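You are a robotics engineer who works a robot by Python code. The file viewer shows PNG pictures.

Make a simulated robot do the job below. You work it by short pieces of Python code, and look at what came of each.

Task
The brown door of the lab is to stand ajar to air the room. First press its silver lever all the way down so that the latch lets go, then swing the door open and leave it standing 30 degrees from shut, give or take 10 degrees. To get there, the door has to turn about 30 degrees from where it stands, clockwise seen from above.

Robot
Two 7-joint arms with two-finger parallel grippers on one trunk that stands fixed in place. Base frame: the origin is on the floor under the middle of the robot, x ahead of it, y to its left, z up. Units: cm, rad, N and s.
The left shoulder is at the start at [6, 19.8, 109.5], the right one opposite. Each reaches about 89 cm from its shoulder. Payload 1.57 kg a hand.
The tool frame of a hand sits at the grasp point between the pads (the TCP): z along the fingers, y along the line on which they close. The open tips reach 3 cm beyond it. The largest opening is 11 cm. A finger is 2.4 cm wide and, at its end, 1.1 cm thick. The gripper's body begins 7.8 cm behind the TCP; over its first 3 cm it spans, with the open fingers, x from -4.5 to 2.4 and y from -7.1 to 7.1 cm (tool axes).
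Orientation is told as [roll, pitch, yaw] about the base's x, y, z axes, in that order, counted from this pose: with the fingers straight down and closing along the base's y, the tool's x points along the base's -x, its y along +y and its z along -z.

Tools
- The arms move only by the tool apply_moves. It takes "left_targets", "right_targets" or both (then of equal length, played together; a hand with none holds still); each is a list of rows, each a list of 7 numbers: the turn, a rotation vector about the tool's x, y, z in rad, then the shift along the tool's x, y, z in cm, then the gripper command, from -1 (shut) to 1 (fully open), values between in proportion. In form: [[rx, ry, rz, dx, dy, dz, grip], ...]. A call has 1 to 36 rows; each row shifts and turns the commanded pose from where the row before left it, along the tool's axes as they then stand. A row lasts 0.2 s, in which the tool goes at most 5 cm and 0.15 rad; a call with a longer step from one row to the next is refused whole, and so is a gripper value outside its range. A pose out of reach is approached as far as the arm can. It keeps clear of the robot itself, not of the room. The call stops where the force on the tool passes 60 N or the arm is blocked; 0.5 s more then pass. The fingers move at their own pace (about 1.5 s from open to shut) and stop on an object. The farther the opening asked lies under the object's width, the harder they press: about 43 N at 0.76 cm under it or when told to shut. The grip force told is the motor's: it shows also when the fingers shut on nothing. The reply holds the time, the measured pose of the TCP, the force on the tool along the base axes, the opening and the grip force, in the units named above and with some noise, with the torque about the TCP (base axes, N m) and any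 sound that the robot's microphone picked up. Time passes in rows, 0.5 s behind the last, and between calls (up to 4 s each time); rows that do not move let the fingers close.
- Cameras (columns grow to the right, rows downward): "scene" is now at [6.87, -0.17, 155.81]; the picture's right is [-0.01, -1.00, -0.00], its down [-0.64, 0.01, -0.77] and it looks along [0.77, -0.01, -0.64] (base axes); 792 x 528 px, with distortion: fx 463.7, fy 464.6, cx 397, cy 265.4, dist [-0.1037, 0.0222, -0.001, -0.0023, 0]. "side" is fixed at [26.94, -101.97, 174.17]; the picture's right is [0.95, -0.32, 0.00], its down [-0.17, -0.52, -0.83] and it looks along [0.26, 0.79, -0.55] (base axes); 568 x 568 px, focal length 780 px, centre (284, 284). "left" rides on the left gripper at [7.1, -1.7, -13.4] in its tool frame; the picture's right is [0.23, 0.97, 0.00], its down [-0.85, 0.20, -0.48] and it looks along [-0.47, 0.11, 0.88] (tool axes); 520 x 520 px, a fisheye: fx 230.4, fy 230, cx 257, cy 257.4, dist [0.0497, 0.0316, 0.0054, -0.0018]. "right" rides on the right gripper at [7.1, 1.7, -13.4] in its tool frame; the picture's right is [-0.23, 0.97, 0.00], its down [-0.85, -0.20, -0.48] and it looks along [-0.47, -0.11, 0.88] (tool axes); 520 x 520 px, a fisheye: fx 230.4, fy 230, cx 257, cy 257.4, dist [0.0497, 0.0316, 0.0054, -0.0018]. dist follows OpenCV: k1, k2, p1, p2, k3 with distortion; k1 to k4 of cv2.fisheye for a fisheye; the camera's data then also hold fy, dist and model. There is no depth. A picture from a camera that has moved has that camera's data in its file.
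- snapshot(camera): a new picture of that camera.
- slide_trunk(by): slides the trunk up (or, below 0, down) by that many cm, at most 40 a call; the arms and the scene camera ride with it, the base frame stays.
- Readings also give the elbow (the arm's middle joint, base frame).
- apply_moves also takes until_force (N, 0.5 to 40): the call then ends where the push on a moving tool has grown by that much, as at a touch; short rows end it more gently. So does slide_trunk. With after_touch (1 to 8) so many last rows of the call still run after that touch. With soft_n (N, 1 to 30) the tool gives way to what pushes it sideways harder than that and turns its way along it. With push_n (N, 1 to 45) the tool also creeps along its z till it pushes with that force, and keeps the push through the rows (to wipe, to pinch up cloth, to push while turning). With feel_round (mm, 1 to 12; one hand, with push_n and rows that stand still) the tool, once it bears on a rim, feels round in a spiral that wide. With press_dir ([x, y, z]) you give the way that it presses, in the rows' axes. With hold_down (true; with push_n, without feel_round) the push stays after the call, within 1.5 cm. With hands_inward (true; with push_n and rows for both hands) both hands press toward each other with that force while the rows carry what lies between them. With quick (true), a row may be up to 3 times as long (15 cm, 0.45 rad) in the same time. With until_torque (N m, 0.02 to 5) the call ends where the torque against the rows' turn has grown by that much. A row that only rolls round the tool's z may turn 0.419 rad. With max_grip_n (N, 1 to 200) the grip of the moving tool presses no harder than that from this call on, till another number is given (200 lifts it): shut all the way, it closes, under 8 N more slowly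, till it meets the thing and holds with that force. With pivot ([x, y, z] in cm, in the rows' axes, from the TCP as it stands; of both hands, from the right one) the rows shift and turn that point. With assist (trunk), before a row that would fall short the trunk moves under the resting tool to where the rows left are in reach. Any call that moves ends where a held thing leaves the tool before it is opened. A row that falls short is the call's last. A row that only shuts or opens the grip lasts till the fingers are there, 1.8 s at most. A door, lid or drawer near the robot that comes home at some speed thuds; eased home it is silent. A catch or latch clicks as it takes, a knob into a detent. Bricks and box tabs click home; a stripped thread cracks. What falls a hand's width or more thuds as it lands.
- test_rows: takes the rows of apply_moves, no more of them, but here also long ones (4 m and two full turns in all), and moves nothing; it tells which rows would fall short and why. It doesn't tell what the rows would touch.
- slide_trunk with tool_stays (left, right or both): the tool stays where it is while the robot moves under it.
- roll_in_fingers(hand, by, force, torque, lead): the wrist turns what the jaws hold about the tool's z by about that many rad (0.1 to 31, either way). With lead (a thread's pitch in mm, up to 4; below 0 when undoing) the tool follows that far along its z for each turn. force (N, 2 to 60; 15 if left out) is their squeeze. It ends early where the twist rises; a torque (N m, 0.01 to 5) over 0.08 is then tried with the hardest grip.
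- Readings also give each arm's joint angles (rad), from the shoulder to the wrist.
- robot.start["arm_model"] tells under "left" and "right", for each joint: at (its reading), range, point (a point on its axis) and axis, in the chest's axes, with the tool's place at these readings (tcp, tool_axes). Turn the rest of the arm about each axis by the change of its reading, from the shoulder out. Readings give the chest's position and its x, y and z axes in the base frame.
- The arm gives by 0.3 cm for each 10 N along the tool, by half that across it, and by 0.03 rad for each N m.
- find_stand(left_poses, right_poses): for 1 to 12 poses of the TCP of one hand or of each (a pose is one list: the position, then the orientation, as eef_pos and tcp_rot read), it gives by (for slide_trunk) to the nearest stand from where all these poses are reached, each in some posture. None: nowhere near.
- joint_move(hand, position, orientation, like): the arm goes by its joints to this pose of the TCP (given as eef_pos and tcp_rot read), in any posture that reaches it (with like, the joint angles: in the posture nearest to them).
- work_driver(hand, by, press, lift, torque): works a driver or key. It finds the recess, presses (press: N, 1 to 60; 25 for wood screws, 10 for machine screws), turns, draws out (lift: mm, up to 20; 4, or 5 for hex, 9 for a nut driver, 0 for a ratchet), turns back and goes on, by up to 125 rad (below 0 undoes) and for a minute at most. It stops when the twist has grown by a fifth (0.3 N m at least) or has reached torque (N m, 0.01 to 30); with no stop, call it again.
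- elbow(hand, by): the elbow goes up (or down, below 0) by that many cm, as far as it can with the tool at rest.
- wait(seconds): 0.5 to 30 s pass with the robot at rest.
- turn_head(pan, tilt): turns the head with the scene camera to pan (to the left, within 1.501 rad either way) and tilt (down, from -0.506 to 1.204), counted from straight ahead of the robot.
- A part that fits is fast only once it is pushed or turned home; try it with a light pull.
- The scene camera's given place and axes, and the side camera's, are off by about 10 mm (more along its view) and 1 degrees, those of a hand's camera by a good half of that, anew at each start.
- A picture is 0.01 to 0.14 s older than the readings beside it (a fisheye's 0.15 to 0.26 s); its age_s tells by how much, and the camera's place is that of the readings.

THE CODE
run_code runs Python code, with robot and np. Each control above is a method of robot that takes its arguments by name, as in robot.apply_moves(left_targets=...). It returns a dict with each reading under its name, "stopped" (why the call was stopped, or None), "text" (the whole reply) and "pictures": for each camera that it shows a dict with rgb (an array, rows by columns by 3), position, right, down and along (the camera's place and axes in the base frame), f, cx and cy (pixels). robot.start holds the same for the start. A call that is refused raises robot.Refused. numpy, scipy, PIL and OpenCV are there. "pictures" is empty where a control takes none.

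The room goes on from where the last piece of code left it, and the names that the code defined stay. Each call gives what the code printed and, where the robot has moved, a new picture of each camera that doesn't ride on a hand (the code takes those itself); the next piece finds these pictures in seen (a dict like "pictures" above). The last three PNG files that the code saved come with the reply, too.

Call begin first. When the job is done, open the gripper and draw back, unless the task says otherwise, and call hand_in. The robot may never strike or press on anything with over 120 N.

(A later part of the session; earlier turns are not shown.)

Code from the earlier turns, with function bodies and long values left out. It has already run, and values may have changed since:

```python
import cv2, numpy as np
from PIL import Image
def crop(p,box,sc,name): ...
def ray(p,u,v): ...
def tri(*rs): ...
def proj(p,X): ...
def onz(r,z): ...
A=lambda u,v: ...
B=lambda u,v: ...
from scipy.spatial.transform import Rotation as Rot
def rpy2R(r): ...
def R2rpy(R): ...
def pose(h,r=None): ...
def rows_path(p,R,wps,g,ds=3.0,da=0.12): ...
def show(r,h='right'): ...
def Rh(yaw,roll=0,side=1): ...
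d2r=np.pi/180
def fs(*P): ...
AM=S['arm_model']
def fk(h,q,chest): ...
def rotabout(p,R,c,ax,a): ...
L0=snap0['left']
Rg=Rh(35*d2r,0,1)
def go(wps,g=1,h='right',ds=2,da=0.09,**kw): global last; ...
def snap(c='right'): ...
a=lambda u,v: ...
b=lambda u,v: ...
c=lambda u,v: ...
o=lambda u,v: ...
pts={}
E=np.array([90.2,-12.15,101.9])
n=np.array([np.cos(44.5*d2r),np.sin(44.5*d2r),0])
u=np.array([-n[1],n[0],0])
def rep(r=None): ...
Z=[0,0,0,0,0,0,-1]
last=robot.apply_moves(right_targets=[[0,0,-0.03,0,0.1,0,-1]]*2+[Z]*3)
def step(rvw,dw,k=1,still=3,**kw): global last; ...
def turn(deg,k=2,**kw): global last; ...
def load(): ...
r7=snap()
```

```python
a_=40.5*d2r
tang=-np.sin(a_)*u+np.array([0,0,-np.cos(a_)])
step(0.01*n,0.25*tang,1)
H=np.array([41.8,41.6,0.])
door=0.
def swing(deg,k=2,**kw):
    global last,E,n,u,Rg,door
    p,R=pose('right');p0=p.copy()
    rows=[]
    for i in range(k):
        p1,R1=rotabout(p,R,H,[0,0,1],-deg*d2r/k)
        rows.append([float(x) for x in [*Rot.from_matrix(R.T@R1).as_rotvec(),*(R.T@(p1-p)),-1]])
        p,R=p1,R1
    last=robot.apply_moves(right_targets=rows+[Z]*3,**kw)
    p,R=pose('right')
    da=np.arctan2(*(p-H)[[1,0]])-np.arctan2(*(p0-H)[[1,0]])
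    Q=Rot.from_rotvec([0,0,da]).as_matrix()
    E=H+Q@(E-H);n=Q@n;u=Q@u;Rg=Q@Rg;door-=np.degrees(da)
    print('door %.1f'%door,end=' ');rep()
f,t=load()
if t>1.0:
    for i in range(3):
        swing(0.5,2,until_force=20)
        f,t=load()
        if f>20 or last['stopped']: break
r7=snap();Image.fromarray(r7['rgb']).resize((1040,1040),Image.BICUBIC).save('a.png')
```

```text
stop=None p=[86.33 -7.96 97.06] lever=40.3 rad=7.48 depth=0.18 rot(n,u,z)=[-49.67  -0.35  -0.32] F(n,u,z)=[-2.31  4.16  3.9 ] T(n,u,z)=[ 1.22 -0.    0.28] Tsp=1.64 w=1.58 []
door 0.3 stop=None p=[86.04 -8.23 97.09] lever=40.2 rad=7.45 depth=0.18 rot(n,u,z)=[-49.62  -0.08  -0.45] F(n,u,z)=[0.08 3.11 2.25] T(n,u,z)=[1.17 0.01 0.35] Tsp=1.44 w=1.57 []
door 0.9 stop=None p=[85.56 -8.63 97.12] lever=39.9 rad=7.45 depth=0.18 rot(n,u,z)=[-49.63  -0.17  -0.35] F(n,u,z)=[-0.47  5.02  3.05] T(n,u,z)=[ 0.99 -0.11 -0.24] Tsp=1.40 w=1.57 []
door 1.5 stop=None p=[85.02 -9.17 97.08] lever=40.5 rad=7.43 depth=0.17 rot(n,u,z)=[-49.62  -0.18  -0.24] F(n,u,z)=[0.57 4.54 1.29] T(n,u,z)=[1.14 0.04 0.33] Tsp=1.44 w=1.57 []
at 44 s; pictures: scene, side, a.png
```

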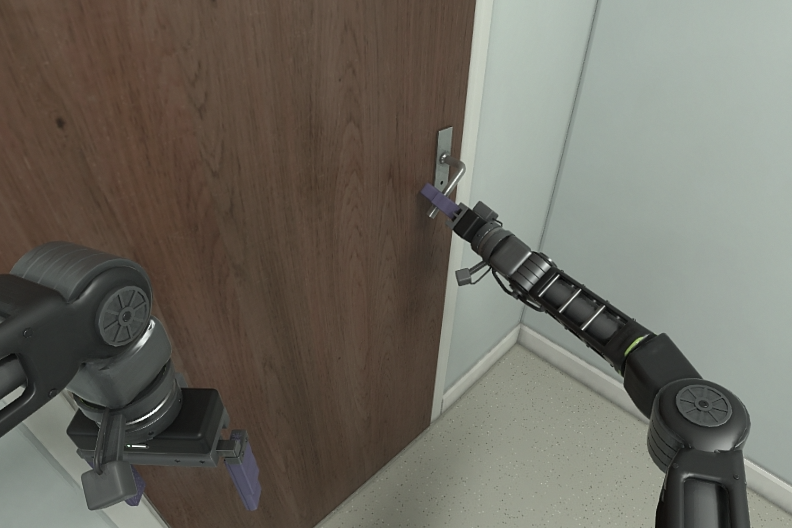

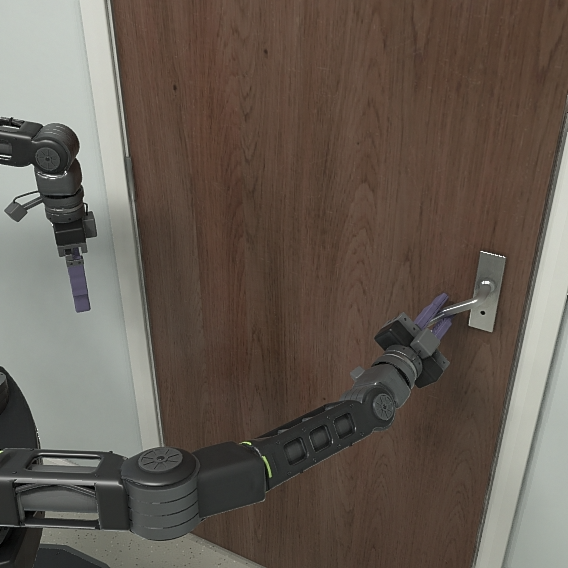

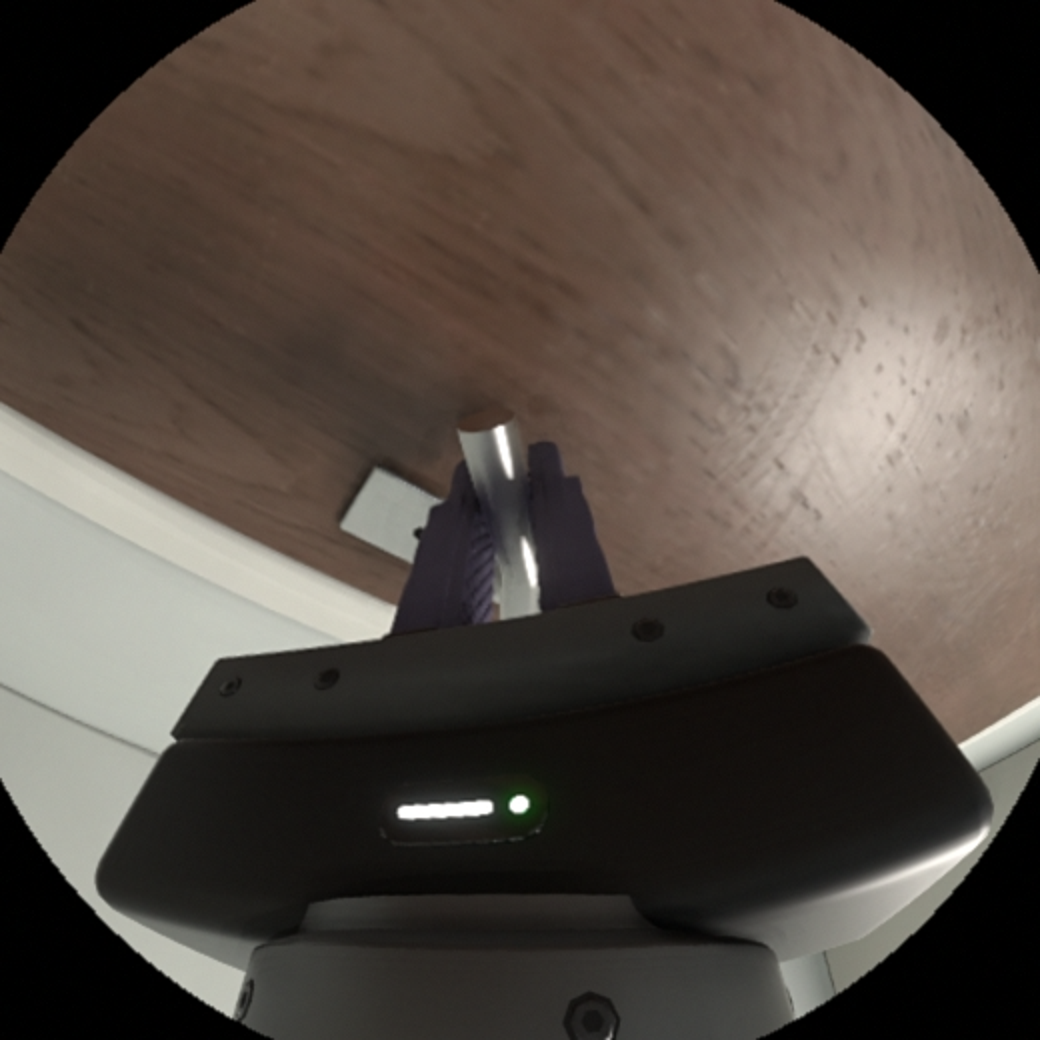

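```python
for i in range(4):
    swing(1.4,4,until_force=20)
    f,t=load()
    if f>20 or last['stopped']: break
else:
    for dg in (10,10,10,10):
        turn(-dg,4)
        f,t=load()
        if f>20 or last['stopped']: break
print(last['right_joint angles'],last['right_elbow'])
```

```text
door 2.8 stop=None p=[ 83.8  -10.05  97.05] lever=40.1 rad=7.53 depth=0.18 rot(n,u,z)=[-49.47  -0.26  -0.26] F(n,u,z)=[-0.09  3.73  4.71] T(n,u,z)=[1.14 0.11 0.51] Tsp=1.59 w=1.57 []
door 4.2 stop=None p=[ 82.5  -11.06  97.02] lever=40.2 rad=7.56 depth=0.18 rot(n,u,z)=[-49.58  -0.23  -0.26] F(n,u,z)=[0.31 4.35 3.3 ] T(n,u,z)=[ 1.   -0.22 -0.37] Tsp=1.40 w=1.57 []
door 5.6 stop=None p=[ 81.31 -12.08  97.02] lever=40.7 rad=7.48 depth=0.18 rot(n,u,z)=[-49.61  -0.02  -0.49] F(n,u,z)=[0.02 4.79 1.19] T(n,u,z)=[ 0.93 -0.12 -0.23] Tsp=1.23 w=1.58 []
door 7.1 stop=None p=[ 79.97 -13.14  97.01] lever=41.2 rad=7.43 depth=0.17 rot(n,u,z)=[-49.8   -0.4   -0.31] F(n,u,z)=[0.52 8.32 4.44] T(n,u,z)=[ 1.05 -0.19 -0.44] Tsp=1.71 w=1.58 []
stop=None p=[ 79.26 -12.75  97.87] lever=32.5 rad=7.51 depth=-0.15 rot(n,u,z)=[-41.37  -0.16  -0.35] F(n,u,z)=[0.41 2.37 1.74] T(n,u,z)=[ 0.08  0.18 -0.18] Tsp=0.28 w=1.54 []
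stop=None p=[ 79.12 -12.12  99.02] lever=22.6 rad=7.50 depth=0.12 rot(n,u,z)=[-31.51  -0.05  -0.45] F(n,u,z)=[0.26 3.98 3.12] T(n,u,z)=[-0.08  0.2   0.25] Tsp=0.25 w=1.54 []
stop=None p=[ 78.92 -11.88 100.22] lever=13.1 rad=7.43 depth=0.10 rot(n,u,z)=[-21.9   -0.07  -0.77] F(n,u,z)=[0.48 3.57 2.45] T(n,u,z)=[-0.11  0.16  0.26] Tsp=0.13 w=1.54 []
stop=None p=[ 78.67 -11.78 101.54] lever=2.8 rad=7.47 depth=-0.03 rot(n,u,z)=[-11.63   0.01  -0.83] F(n,u,z)=[0.11 2.91 1.97] T(n,u,z)=[-0.04 -0.18 -0.28] Tsp=0.12 w=1.54 []
[0.777, 1.778, 1.922, 1.538, 0.876, -0.51, -1.646] [30.11, -36.14, 85.53]
at 56 s; pictures: scene, side
```

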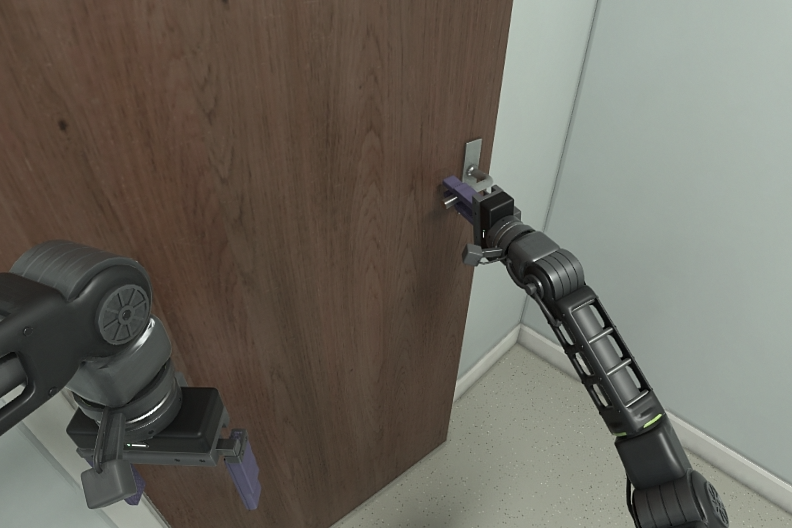

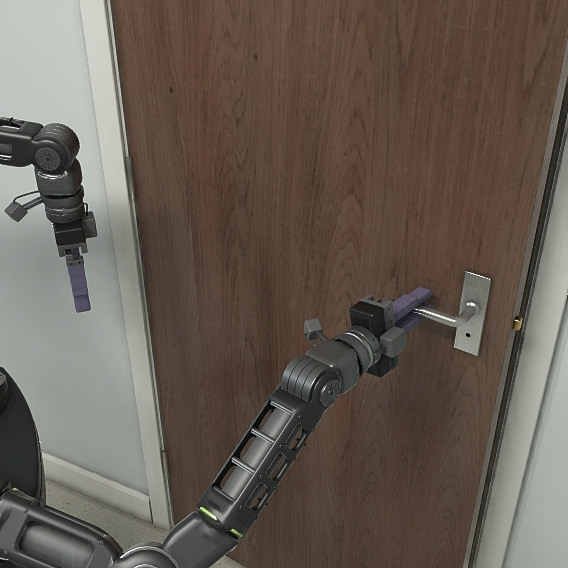

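```python
turn(-2.5,2)
def test_rest(target=30,back=6,extra=None):
    p,R=pose('right')
    wps=[rotabout(p,R,H,[0,0,1],-a*d2r) for a in np.linspace(0,target-door,9)[1:]]
    pe,Re=wps[-1]
    wps+=[(pe-k*Re[:,2],Re) for k in np.arange(2,back+.1,2)]
    rows=rows_path(p,R,wps,-1,ds=10,da=0.4)
    print(pe,len(rows),robot.test_rows(right_targets=rows)['text'])
test_rest()
```

```text
stop=None p=[ 78.78 -11.72 101.95] lever=-0.4 rad=7.44 depth=0.09 rot(n,u,z)=[-9.3   0.05 -0.73] F(n,u,z)=[-0.35  3.46  2.47] T(n,u,z)=[-0.11 -0.03 -0.32] Tsp=0.07 w=1.54 []
[ 55.06 -21.92 101.95] 11 right hand would fall short: row 9, 10, 11 (row 9: joint 4 at its end (1 is at the shoulder); short by 2.0 cm and 0.0 rad; the last pose is in reach with the trunk moved by -15.0 cm; with assist the robot looks for a place from which the rows are in reach)
at 57 s; pictures: scene, side
```

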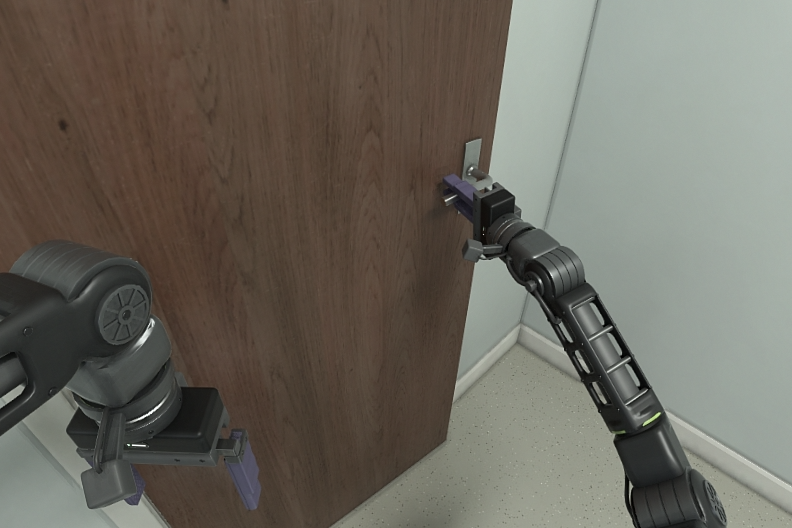

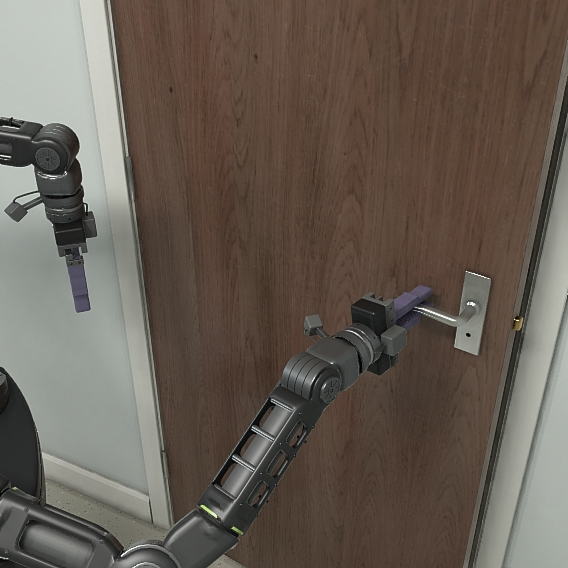

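```python
def relax():
    F=np.array(last.get('right_mean force',last['right_contact_force']))
    if abs(F@u)>4: step([0,0,0],u*np.clip((F@u)*0.02,-.3,.3),1)
for i in range(4):
    swing(2.7,5,until_force=20)
    f,t=load()
    if f>20 or last['stopped']: break
    relax()
print(last['right_joint angles'],last['right_elbow'])
from scipy.optimize import least_squares
rng=np.array(AM['right']['range'])
def ik(p,R,q0,chest,w=0.02):
    def f(q):
        pp,RR,_=fk('right',q,chest)
        return np.r_[pp-p,30*Rot.from_matrix(RR.T@R).as_rotvec(),w*(q-q0)]
    s=least_squares(f,np.clip(q0,rng[:,0]+.051,rng[:,1]-.051),bounds=(rng[:,0]+.05,rng[:,1]-.05))
    return s.x,np.linalg.norm(s.fun[:6])
p,R=pose('right');pe,Re=rotabout(p,R,H,[0,0,1],-(30-door)*d2r)
q0=np.array(last['right_joint angles'])
for dz in (17,0,-10,-15,-20):
    ch=np.array(last['chest position'])+[0,0,dz]
    q,e=ik(p,R,q0,ch);print(dz,'now',q,round(e,2))
    for back in (0,4,7):
        q,e=ik(pe-back*Re[:,2],Re,q,ch);print('   ',back,q,round(e,2),fk('right',q,ch)[2][3])
```

```text
door 9.9 stop=None p=[ 76.05 -13.34 102.01] lever=-0.8 rad=7.59 depth=0.10 rot(n,u,z)=[-9.19 -0.04 -0.62] F(n,u,z)=[-0.17  5.53  3.36] T(n,u,z)=[-0.23  0.15  0.24] Tsp=0.02 w=1.54 []
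stop=None p=[ 76.06 -13.33 102.04] lever=-1.1 rad=7.60 depth=0.11 rot(n,u,z)=[-8.97 -0.08 -0.57] F(n,u,z)=[-0.44  3.46  2.9 ] T(n,u,z)=[-0.06 -0.05 -0.31] Tsp=0.15 w=1.54 []
door 12.6 stop=None p=[ 73.44 -14.96 101.97] lever=-0.5 rad=7.52 depth=0.11 rot(n,u,z)=[-8.97 -0.08 -0.59] F(n,u,z)=[-0.22  5.2   2.82] T(n,u,z)=[-0.12  0.16  0.29] Tsp=0.08 w=1.54 []
stop=None p=[ 73.39 -14.99 101.97] lever=-0.5 rad=7.53 depth=0.05 rot(n,u,z)=[-9.03 -0.08 -0.47] F(n,u,z)=[0.55 2.57 3.3 ] T(n,u,z)=[-0.15 -0.07 -0.41] Tsp=0.10 w=1.54 []
door 15.4 stop=None p=[ 70.57 -16.36 102.03] lever=-1.0 rad=7.63 depth=0.05 rot(n,u,z)=[-9.18  0.01 -0.51] F(n,u,z)=[-0.83  1.94  2.48] T(n,u,z)=[-0.08 -0.08 -0.42] Tsp=0.11 w=1.54 []
door 17.9 stop=None p=[ 67.94 -17.54 102.05] lever=-1.1 rad=7.68 depth=0.06 rot(n,u,z)=[-8.91 -0.09 -0.53] F(n,u,z)=[-0.41  1.28  1.01] T(n,u,z)=[ 0.03 -0.05 -0.33] Tsp=0.11 w=1.54 []
[1.107, 1.77, 1.864, 2.068, 0.478, -0.757, -1.103] [22.63, -42.04, 83.28]
17 now [ 1.33  2.01  1.53  2.    0.11 -0.43 -1.02] 0.0
    0 [ 1.77  2.01  1.27  2.48 -0.28 -0.67 -0.78] 0.0 [  3.84 -40.93  90.8 ]
    4 [ 1.9   1.98  1.18  2.52 -0.4  -0.56 -0.69] 2.09 [  0.07 -40.96  91.5 ]
    7 [ 2.04  2.01  1.11  2.52 -0.49 -0.41 -0.66] 4.13 [ -3.55 -39.    90.98]
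0 now [ 1.11  1.77  1.86  2.06  0.48 -0.75 -1.1 ] 0.0
    0 [ 1.55  0.98  1.72  2.52  0.15 -0.89  0.01] 1.19 [ 10.06 -49.54 104.45]
    4 [ 1.8   0.58  1.82  2.52 -0.02 -0.72  0.53] 4.81 [  5.67 -44.32 115.51]
    7 [ 2.07  0.52  2.02  2.52 -0.15 -0.57  0.72] 7.33 [  2.18 -42.25 117.57]
-10 now [ 0.98  1.56  2.01  1.96  0.67 -0.87 -1.1 ] 0.0
    0 [ 1.18  1.58  2.15  2.43  0.58 -1.27 -0.9 ] 0.0 [ 20.38 -46.15  78.54]
    4 [ 2.2   0.59  2.46  2.52  0.45 -0.59  0.32] 0.82 [ -0.94 -41.66 107.39]
    7 [ 2.2   0.71  2.52  2.52  0.71 -0.55  0.04] 2.85 [ -2.79 -43.2  104.89]
-15 now [ 0.91  1.46  2.08  1.88  0.76 -0.91 -1.12] 0.0
    0 [ 1.11  1.45  2.24  2.33  0.69 -1.31 -0.89] 0.0 [ 21.87 -46.26  78.02]
    4 [ 1.18  1.45  2.33  2.44  0.77 -1.36 -0.87] 0.0 [ 19.85 -47.37  78.03]
    7 [ 1.27  1.41  2.4   2.51  0.86 -1.36 -0.81] 0.0 [ 17.15 -48.67  78.98]
-20 now [ 0.84  1.36  2.13  1.77  0.85 -0.95 -1.16] 0.0
    0 [ 1.04  1.34  2.32  2.21  0.78 -1.34 -0.92] 0.0 [ 23.03 -45.74  77.13]
    4 [ 1.15  1.3   2.4   2.31  0.88 -1.36 -0.86] 0.0 [ 20.14 -47.4   77.97]
    7 [ 1.24  1.26  2.47  2.38  0.97 -1.36 -0.81] 0.0 [ 17.45 -48.57  78.77]
at 67 s; pictures: scene, side
```

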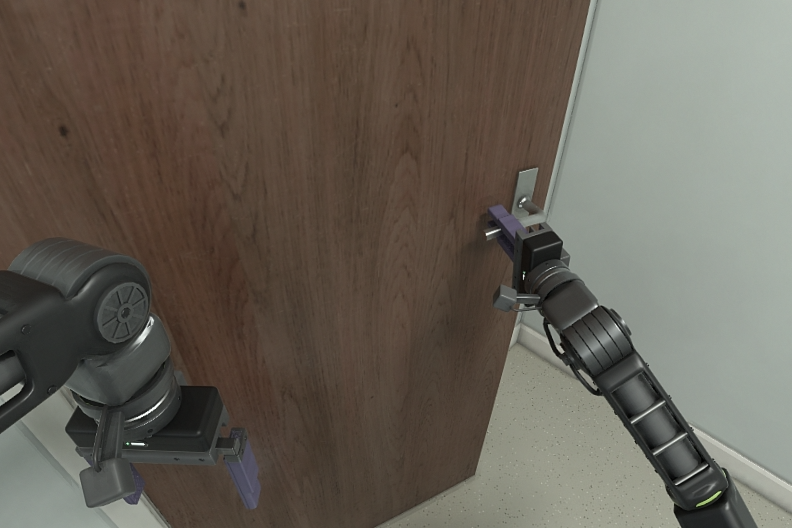

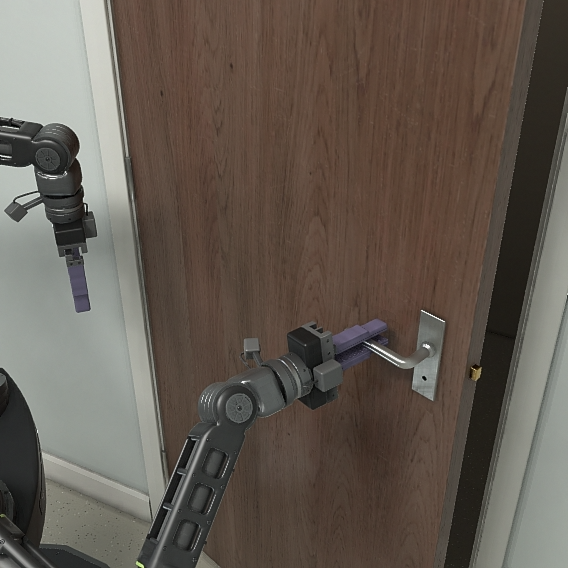

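```python
last=robot.slide_trunk(by=-12,tool_stays='right');rep();show(last)
test_rest(30,6)
```

```text
stop=None p=[ 67.97 -17.52 102.1 ] lever=-1.5 rad=7.68 depth=0.09 rot(n,u,z)=[-8.64  0.16 -0.67] F(n,u,z)=[ 1.3   0.58 -0.5 ] T(n,u,z)=[ 0.2   0.2  -0.04] Tsp=0.16 w=1.54 []
stopped None
  time 69.7
  right_eef_pos [67.97, -17.52, 102.1]
  right_tcp_rot [1.594, -0.149, -1.286]
  right_contact_force [0.9, 1.1, -0.5]
  right_ft_torque [0.09, 0.27, -0.04]
  right_width 1.54
  right_grasp_force 43.1
  right_joint angles [0.951, 1.508, 2.039, 1.937, 0.712, -0.892, -1.094]
  right_elbow [26.34, -42.6, 79.84]
  chest position [0.09, -0.14, 84.47]
[ 55.01 -21.69 102.1 ] 11 every row is in reach
at 70 s; pictures: scene, side
```

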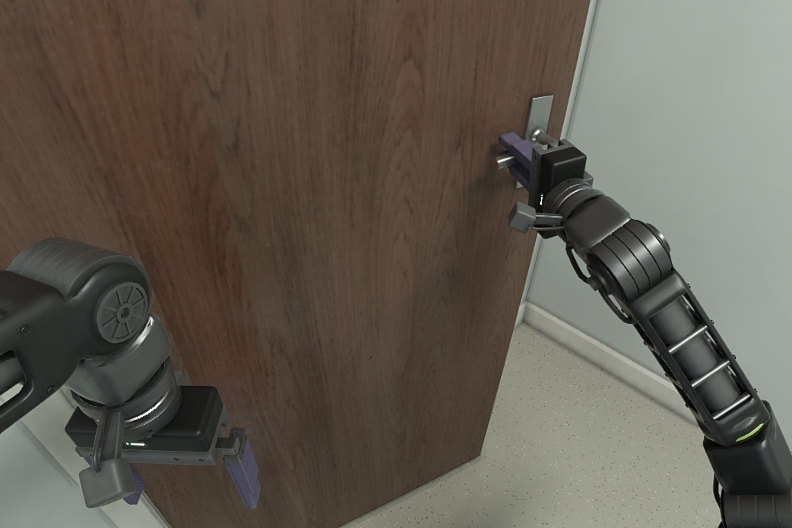

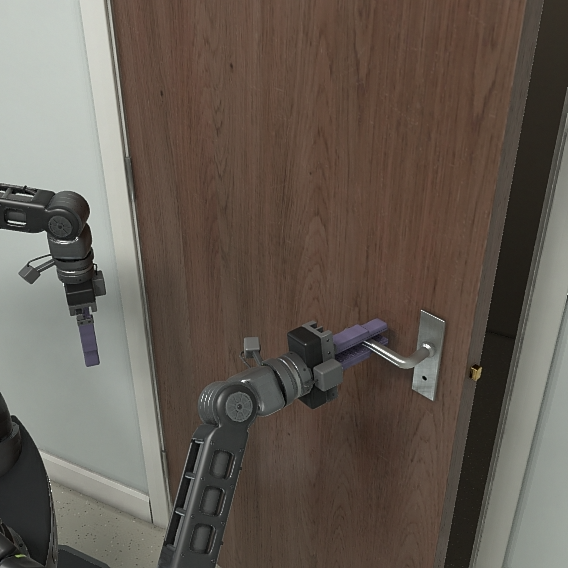

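```python
for i in range(4):
    swing((30-door)/(4-i),6,until_force=20)
    f,t=load()
    if f>20 or last['stopped']: break
    relax()
last=robot.wait(seconds=1.5);rep();show(last)
```

```text
door 21.0 stop=None p=[ 64.76 -18.89 102.05] lever=-1.1 rad=7.63 depth=0.09 rot(n,u,z)=[-8.67 -0.01 -0.6 ] F(n,u,z)=[-0.66  2.19  1.28] T(n,u,z)=[-0.   -0.16 -0.1 ] Tsp=0.09 w=1.54 []
door 24.0 stop=None p=[ 61.54 -19.91 102.07] lever=-1.3 rad=7.74 depth=0.10 rot(n,u,z)=[-8.73 -0.06 -0.59] F(n,u,z)=[-0.48  1.68  1.97] T(n,u,z)=[-0.06  0.19  0.09] Tsp=0.09 w=1.54 []
door 26.9 stop=None p=[ 58.41 -20.84 101.98] lever=-0.6 rad=7.72 depth=0.09 rot(n,u,z)=[-9.14 -0.07 -0.32] F(n,u,z)=[-0.04  5.2   2.13] T(n,u,z)=[-0.04 -0.11 -0.37] Tsp=0.12 w=1.54 []
stop=None p=[ 58.39 -20.85 102.  ] lever=-0.7 rad=7.72 depth=0.07 rot(n,u,z)=[-8.95  0.02 -0.38] F(n,u,z)=[1.02 4.25 0.55] T(n,u,z)=[0.02 0.13 0.19] Tsp=0.06 w=1.54 []
door 30.1 stop=None p=[ 54.81 -21.58 102.01] lever=-0.8 rad=7.83 depth=0.08 rot(n,u,z)=[-9.03 -0.08 -0.4 ] F(n,u,z)=[-0.01  6.27  2.04] T(n,u,z)=[-0.04 -0.07 -0.27] Tsp=0.11 w=1.54 []
stop=None p=[ 54.82 -21.58 102.04] lever=-1.0 rad=7.83 depth=0.09 rot(n,u,z)=[-8.87 -0.17 -0.34] F(n,u,z)=[0.02 3.68 0.78] T(n,u,z)=[ 0.06 -0.06 -0.29] Tsp=0.11 w=1.54 []
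stop=None p=[ 54.83 -21.58 102.04] lever=-1.0 rad=7.83 depth=0.10 rot(n,u,z)=[-8.87 -0.17 -0.34] F(n,u,z)=[0.07 3.96 0.87] T(n,u,z)=[0.05 0.18 0.02] Tsp=0.11 w=1.54 []
stopped None
  time 81.6
  right_eef_pos [54.83, -21.58, 102.04]
  right_tcp_rot [1.6, -0.152, -1.494]
  right_contact_force [-2.2, 4.2, 0.6]
  right_mean force [-0.91, 3.85, 0.87]
  right_ft_torque [0.0, 0.19, 0.02]
  right_width 1.54
  right_grasp_force 43.1
  right_joint angles [1.267, 1.368, 2.15, 2.405, 0.665, -1.187, -0.731]
  right_elbow [17.73, -48.38, 82.58]
  chest position [0.05, -0.0, 84.56]
at 82 s; pictures: scene, side
```

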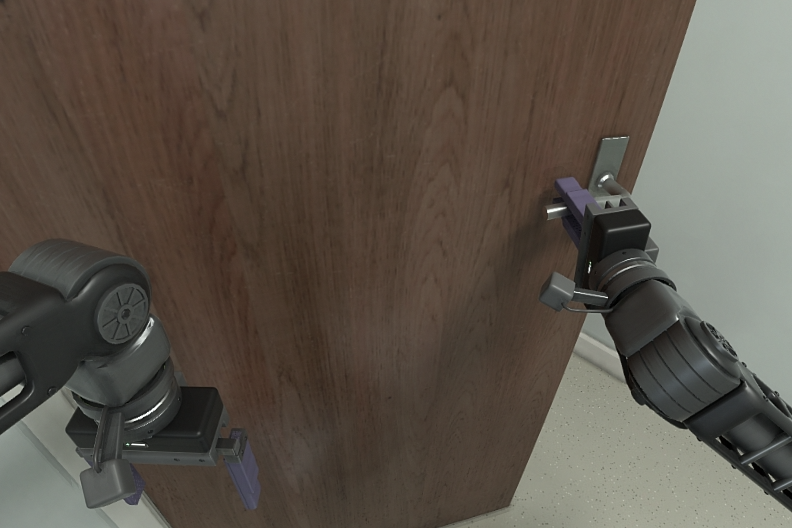

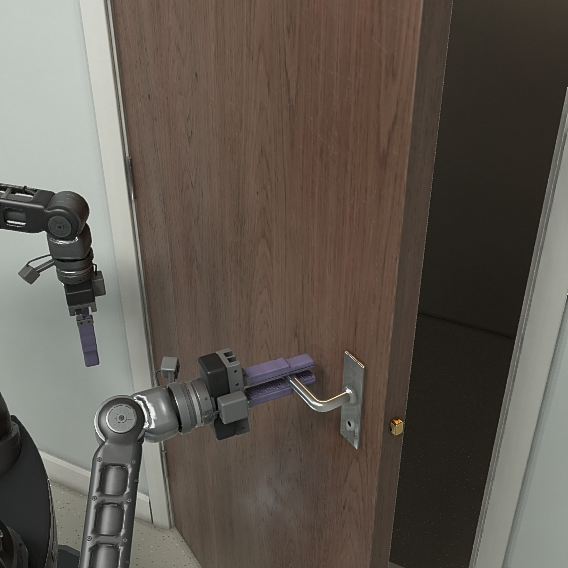

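```python
step([0,0,0],u*0.08,1)
last=robot.apply_moves(right_targets=[[0,0,0,0,0,0,g] for g in (-0.8,-0.7,-0.6,-0.4,0,0.5,0.5,0.5)]);rep()
last=robot.wait(seconds=2);rep()
p,R=pose('right')
Rz=lambda a:Rot.from_rotvec([0,0,a*d2r]).as_matrix()
wps=[(p-5*R[:,2]+[0,-0.5,0],Rz(8)@R),(p+[-9,-6,0],Rz(20)@R),(p+[-13,-14,0],Rz(30)@R)]
rows=rows_path(p,R,wps,0.5,ds=1,da=0.05)
print(len(rows),robot.test_rows(right_targets=rows)['text'])
r8=snap();Image.fromarray(r8['rgb']).resize((1040,1040),Image.BICUBIC).save('a.png')
```

```text
stop=None p=[ 54.77 -21.59 102.02] lever=-0.9 rad=7.83 depth=0.04 rot(n,u,z)=[-9.03 -0.14 -0.39] F(n,u,z)=[1.13 3.52 2.72] T(n,u,z)=[-0.1   0.19  0.04] Tsp=0.11 w=1.54 []
stop=None p=[ 54.74 -21.5  101.98] lever=-0.6 rad=7.92 depth=0.03 rot(n,u,z)=[-9.09 -0.13 -0.45] F(n,u,z)=[0.18 0.19 0.02] T(n,u,z)=[-0.01  0.01  0.04] Tsp=-0.01 w=8.26 []
stop=None p=[ 54.74 -21.5  101.98] lever=-0.6 rad=7.92 depth=0.03 rot(n,u,z)=[-9.09 -0.13 -0.45] F(n,u,z)=[ 0.14  0.02 -0.08] T(n,u,z)=[ 0.01  0.01 -0.02] Tsp=0.01 w=8.26 []
22 every row is in reach
at 89 s; pictures: scene, side, a.png
```

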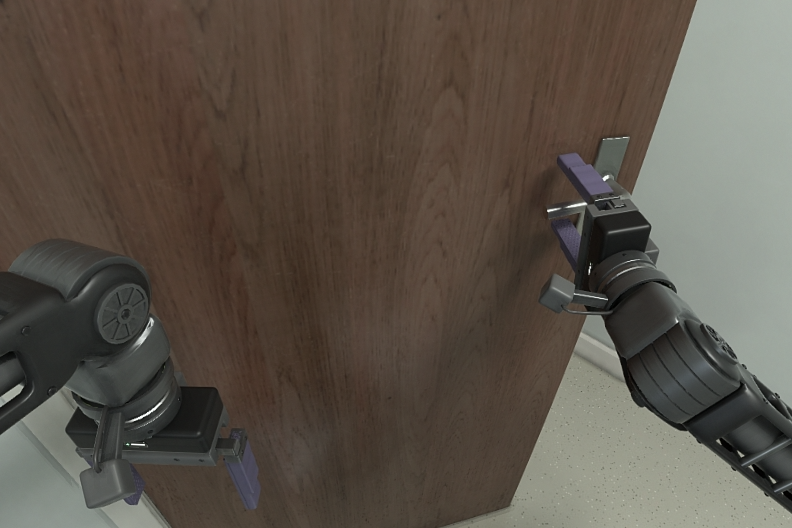

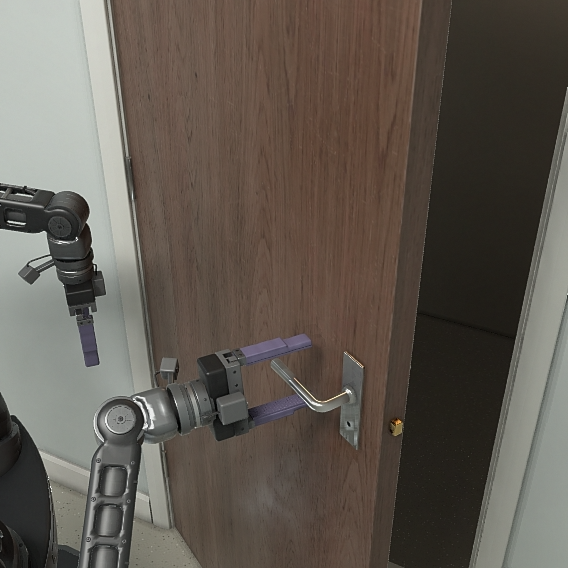

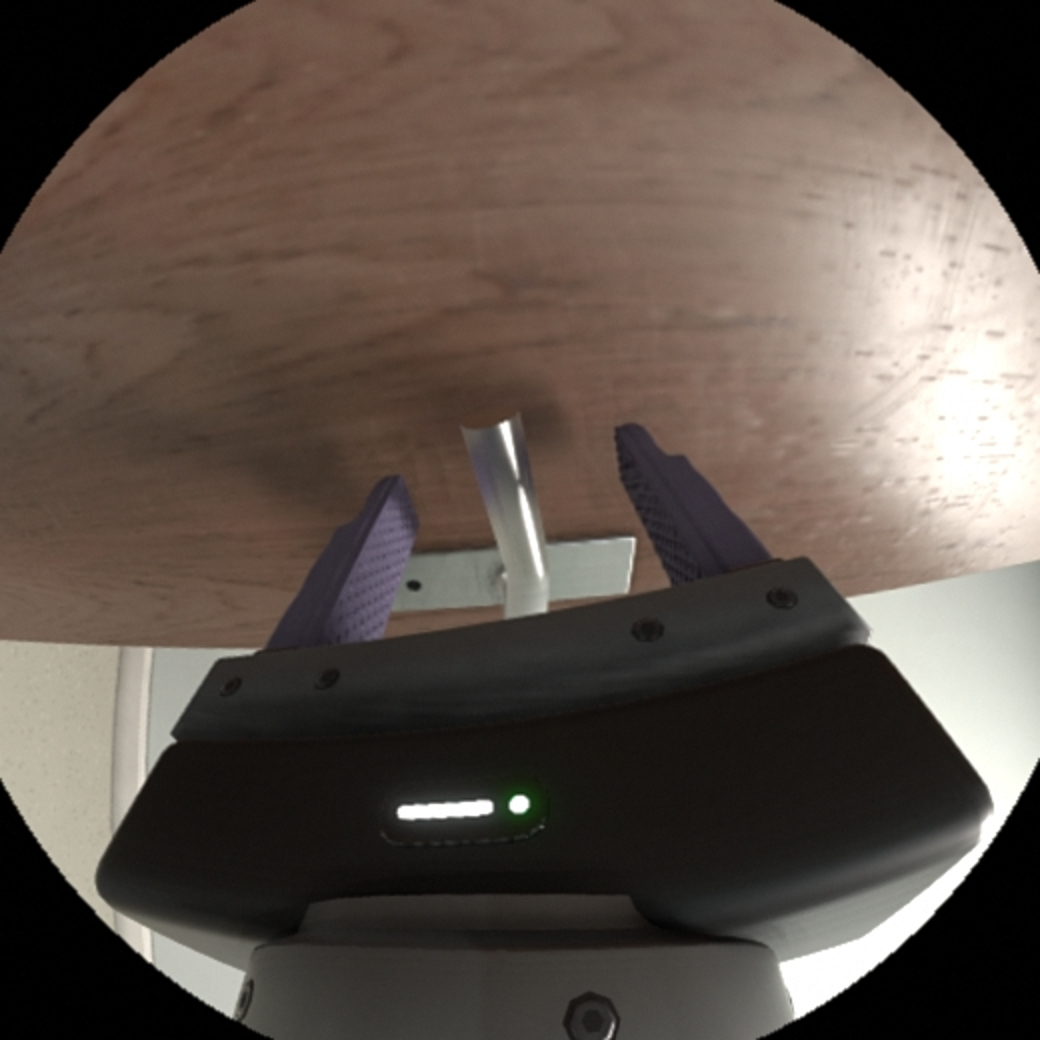

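```python
last=robot.apply_moves(right_targets=rows,until_force=8);show(last)
last=robot.apply_moves(right_targets=[[0,0,0,0,0,0,1]])
s_a=snap('side')
last=robot.wait(seconds=10)
s_b=snap('side');c_b=snap('scene');L1=snap('left')
print('side change',np.abs(cv2.GaussianBlur(s_a['rgb'],(5,5),0).astype(int)-cv2.GaussianBlur(s_b['rgb'],(5,5),0))[330:460,320:420].max())
Image.fromarray(L1['rgb']).resize((1040,1040),Image.BICUBIC).save('a.png')
crop(s_b,(260,330,420,470),5,'b.png');crop(c_b,(530,120,670,260),5,'c.png')
```

```text
stopped None
  time 97.9
  right_eef_pos [41.8, -35.64, 101.82]
  right_tcp_rot [1.602, -0.147, -0.974]
  right_contact_force [0.2, 0.7, 0.1]
  right_ft_torque [0.01, 0.01, 0.03]
  right_width 8.26
  right_grasp_force 0.0
  right_joint angles [1.791, 1.658, 2.503, 2.143, 2.159, -0.969, -2.042]
  right_elbow [1.48, -48.55, 74.18]
  right joints allow a turn about the tool's z of [5.585, -0.873]
  chest position [0.07, -0.02, 84.58]
side change 2
at 109 s; pictures: scene, side, a.png, b.png, c.png
```

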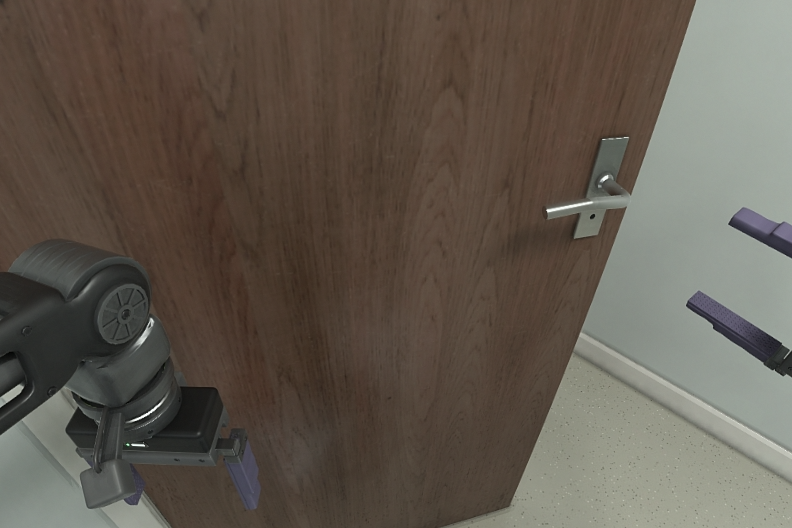

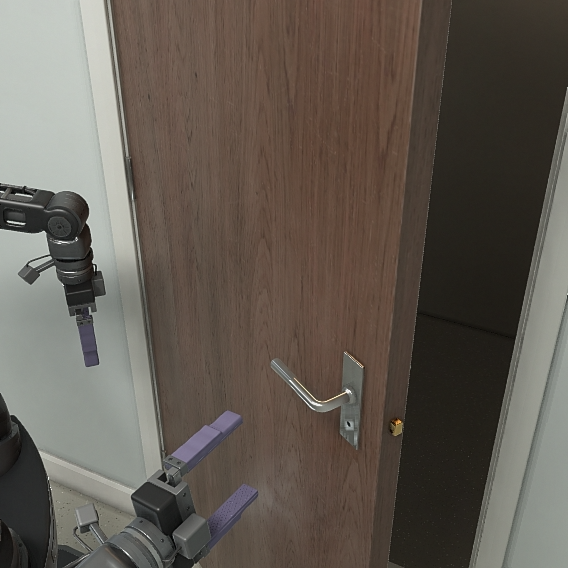

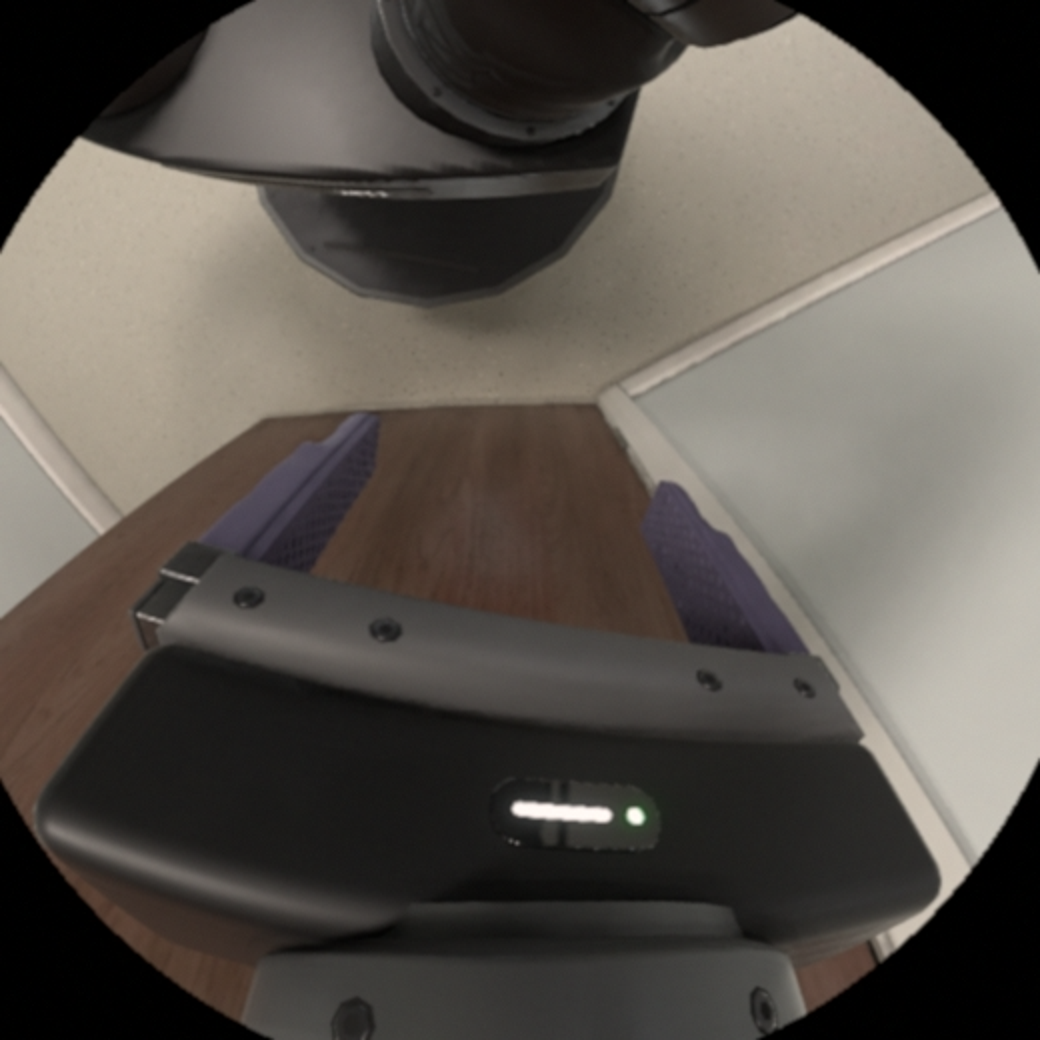

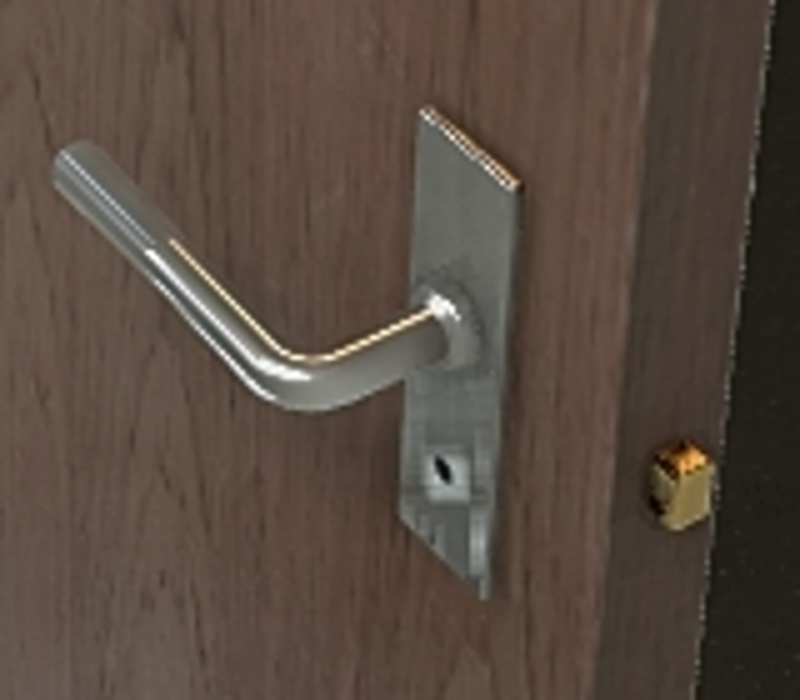

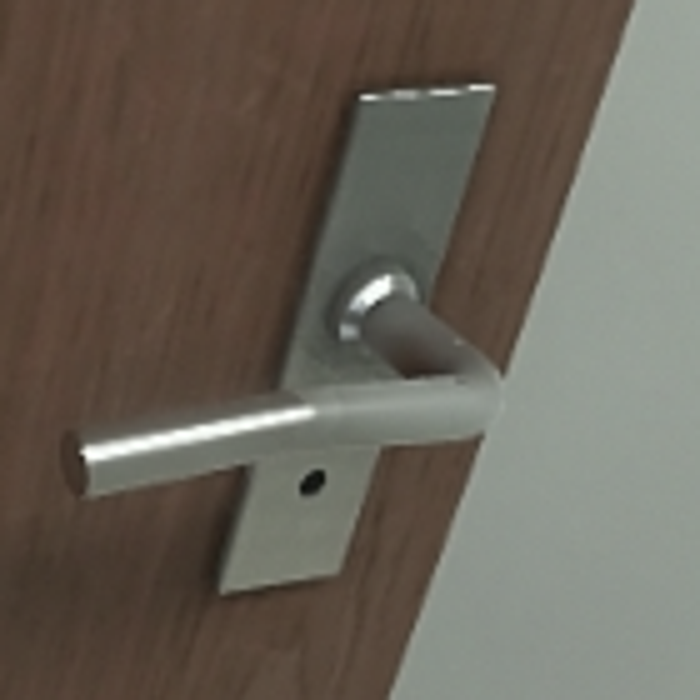

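```python
ang=lambda v:np.degrees(np.arctan2(v[1],v[0]))
a0,b0=onz(ray(L0,582/2,378/2),1),onz(ray(L0,360/2,513/2),1)
a1,b1=onz(ray(L1,597/2,404/2),1),onz(ray(L1,265/2,418/2),1)
print(a1,b1,'bottom edge turn',ang(b0-a0)-ang(b1-a1))
k,e=tri(ray(s_b,260+443/5-.5,330+470/5-.5),ray(c_b,530+313/5-.5,120+483/5-.5))
print(k,e,'keyhole turn',ang(pts['key']-H)-ang(k-H))
```

```text
[42.78 42.1   1.  ] [ 61.83 -32.81   1.  ] bottom edge turn 30.723654865720363
[ 60.63 -27.95  96.19] [0.94, 0.94] keyhole turn 30.507216864510703
at 109 s; pictures: none, as the robot has not moved
```

Request:
hand_in()

```text
Handed in.
```

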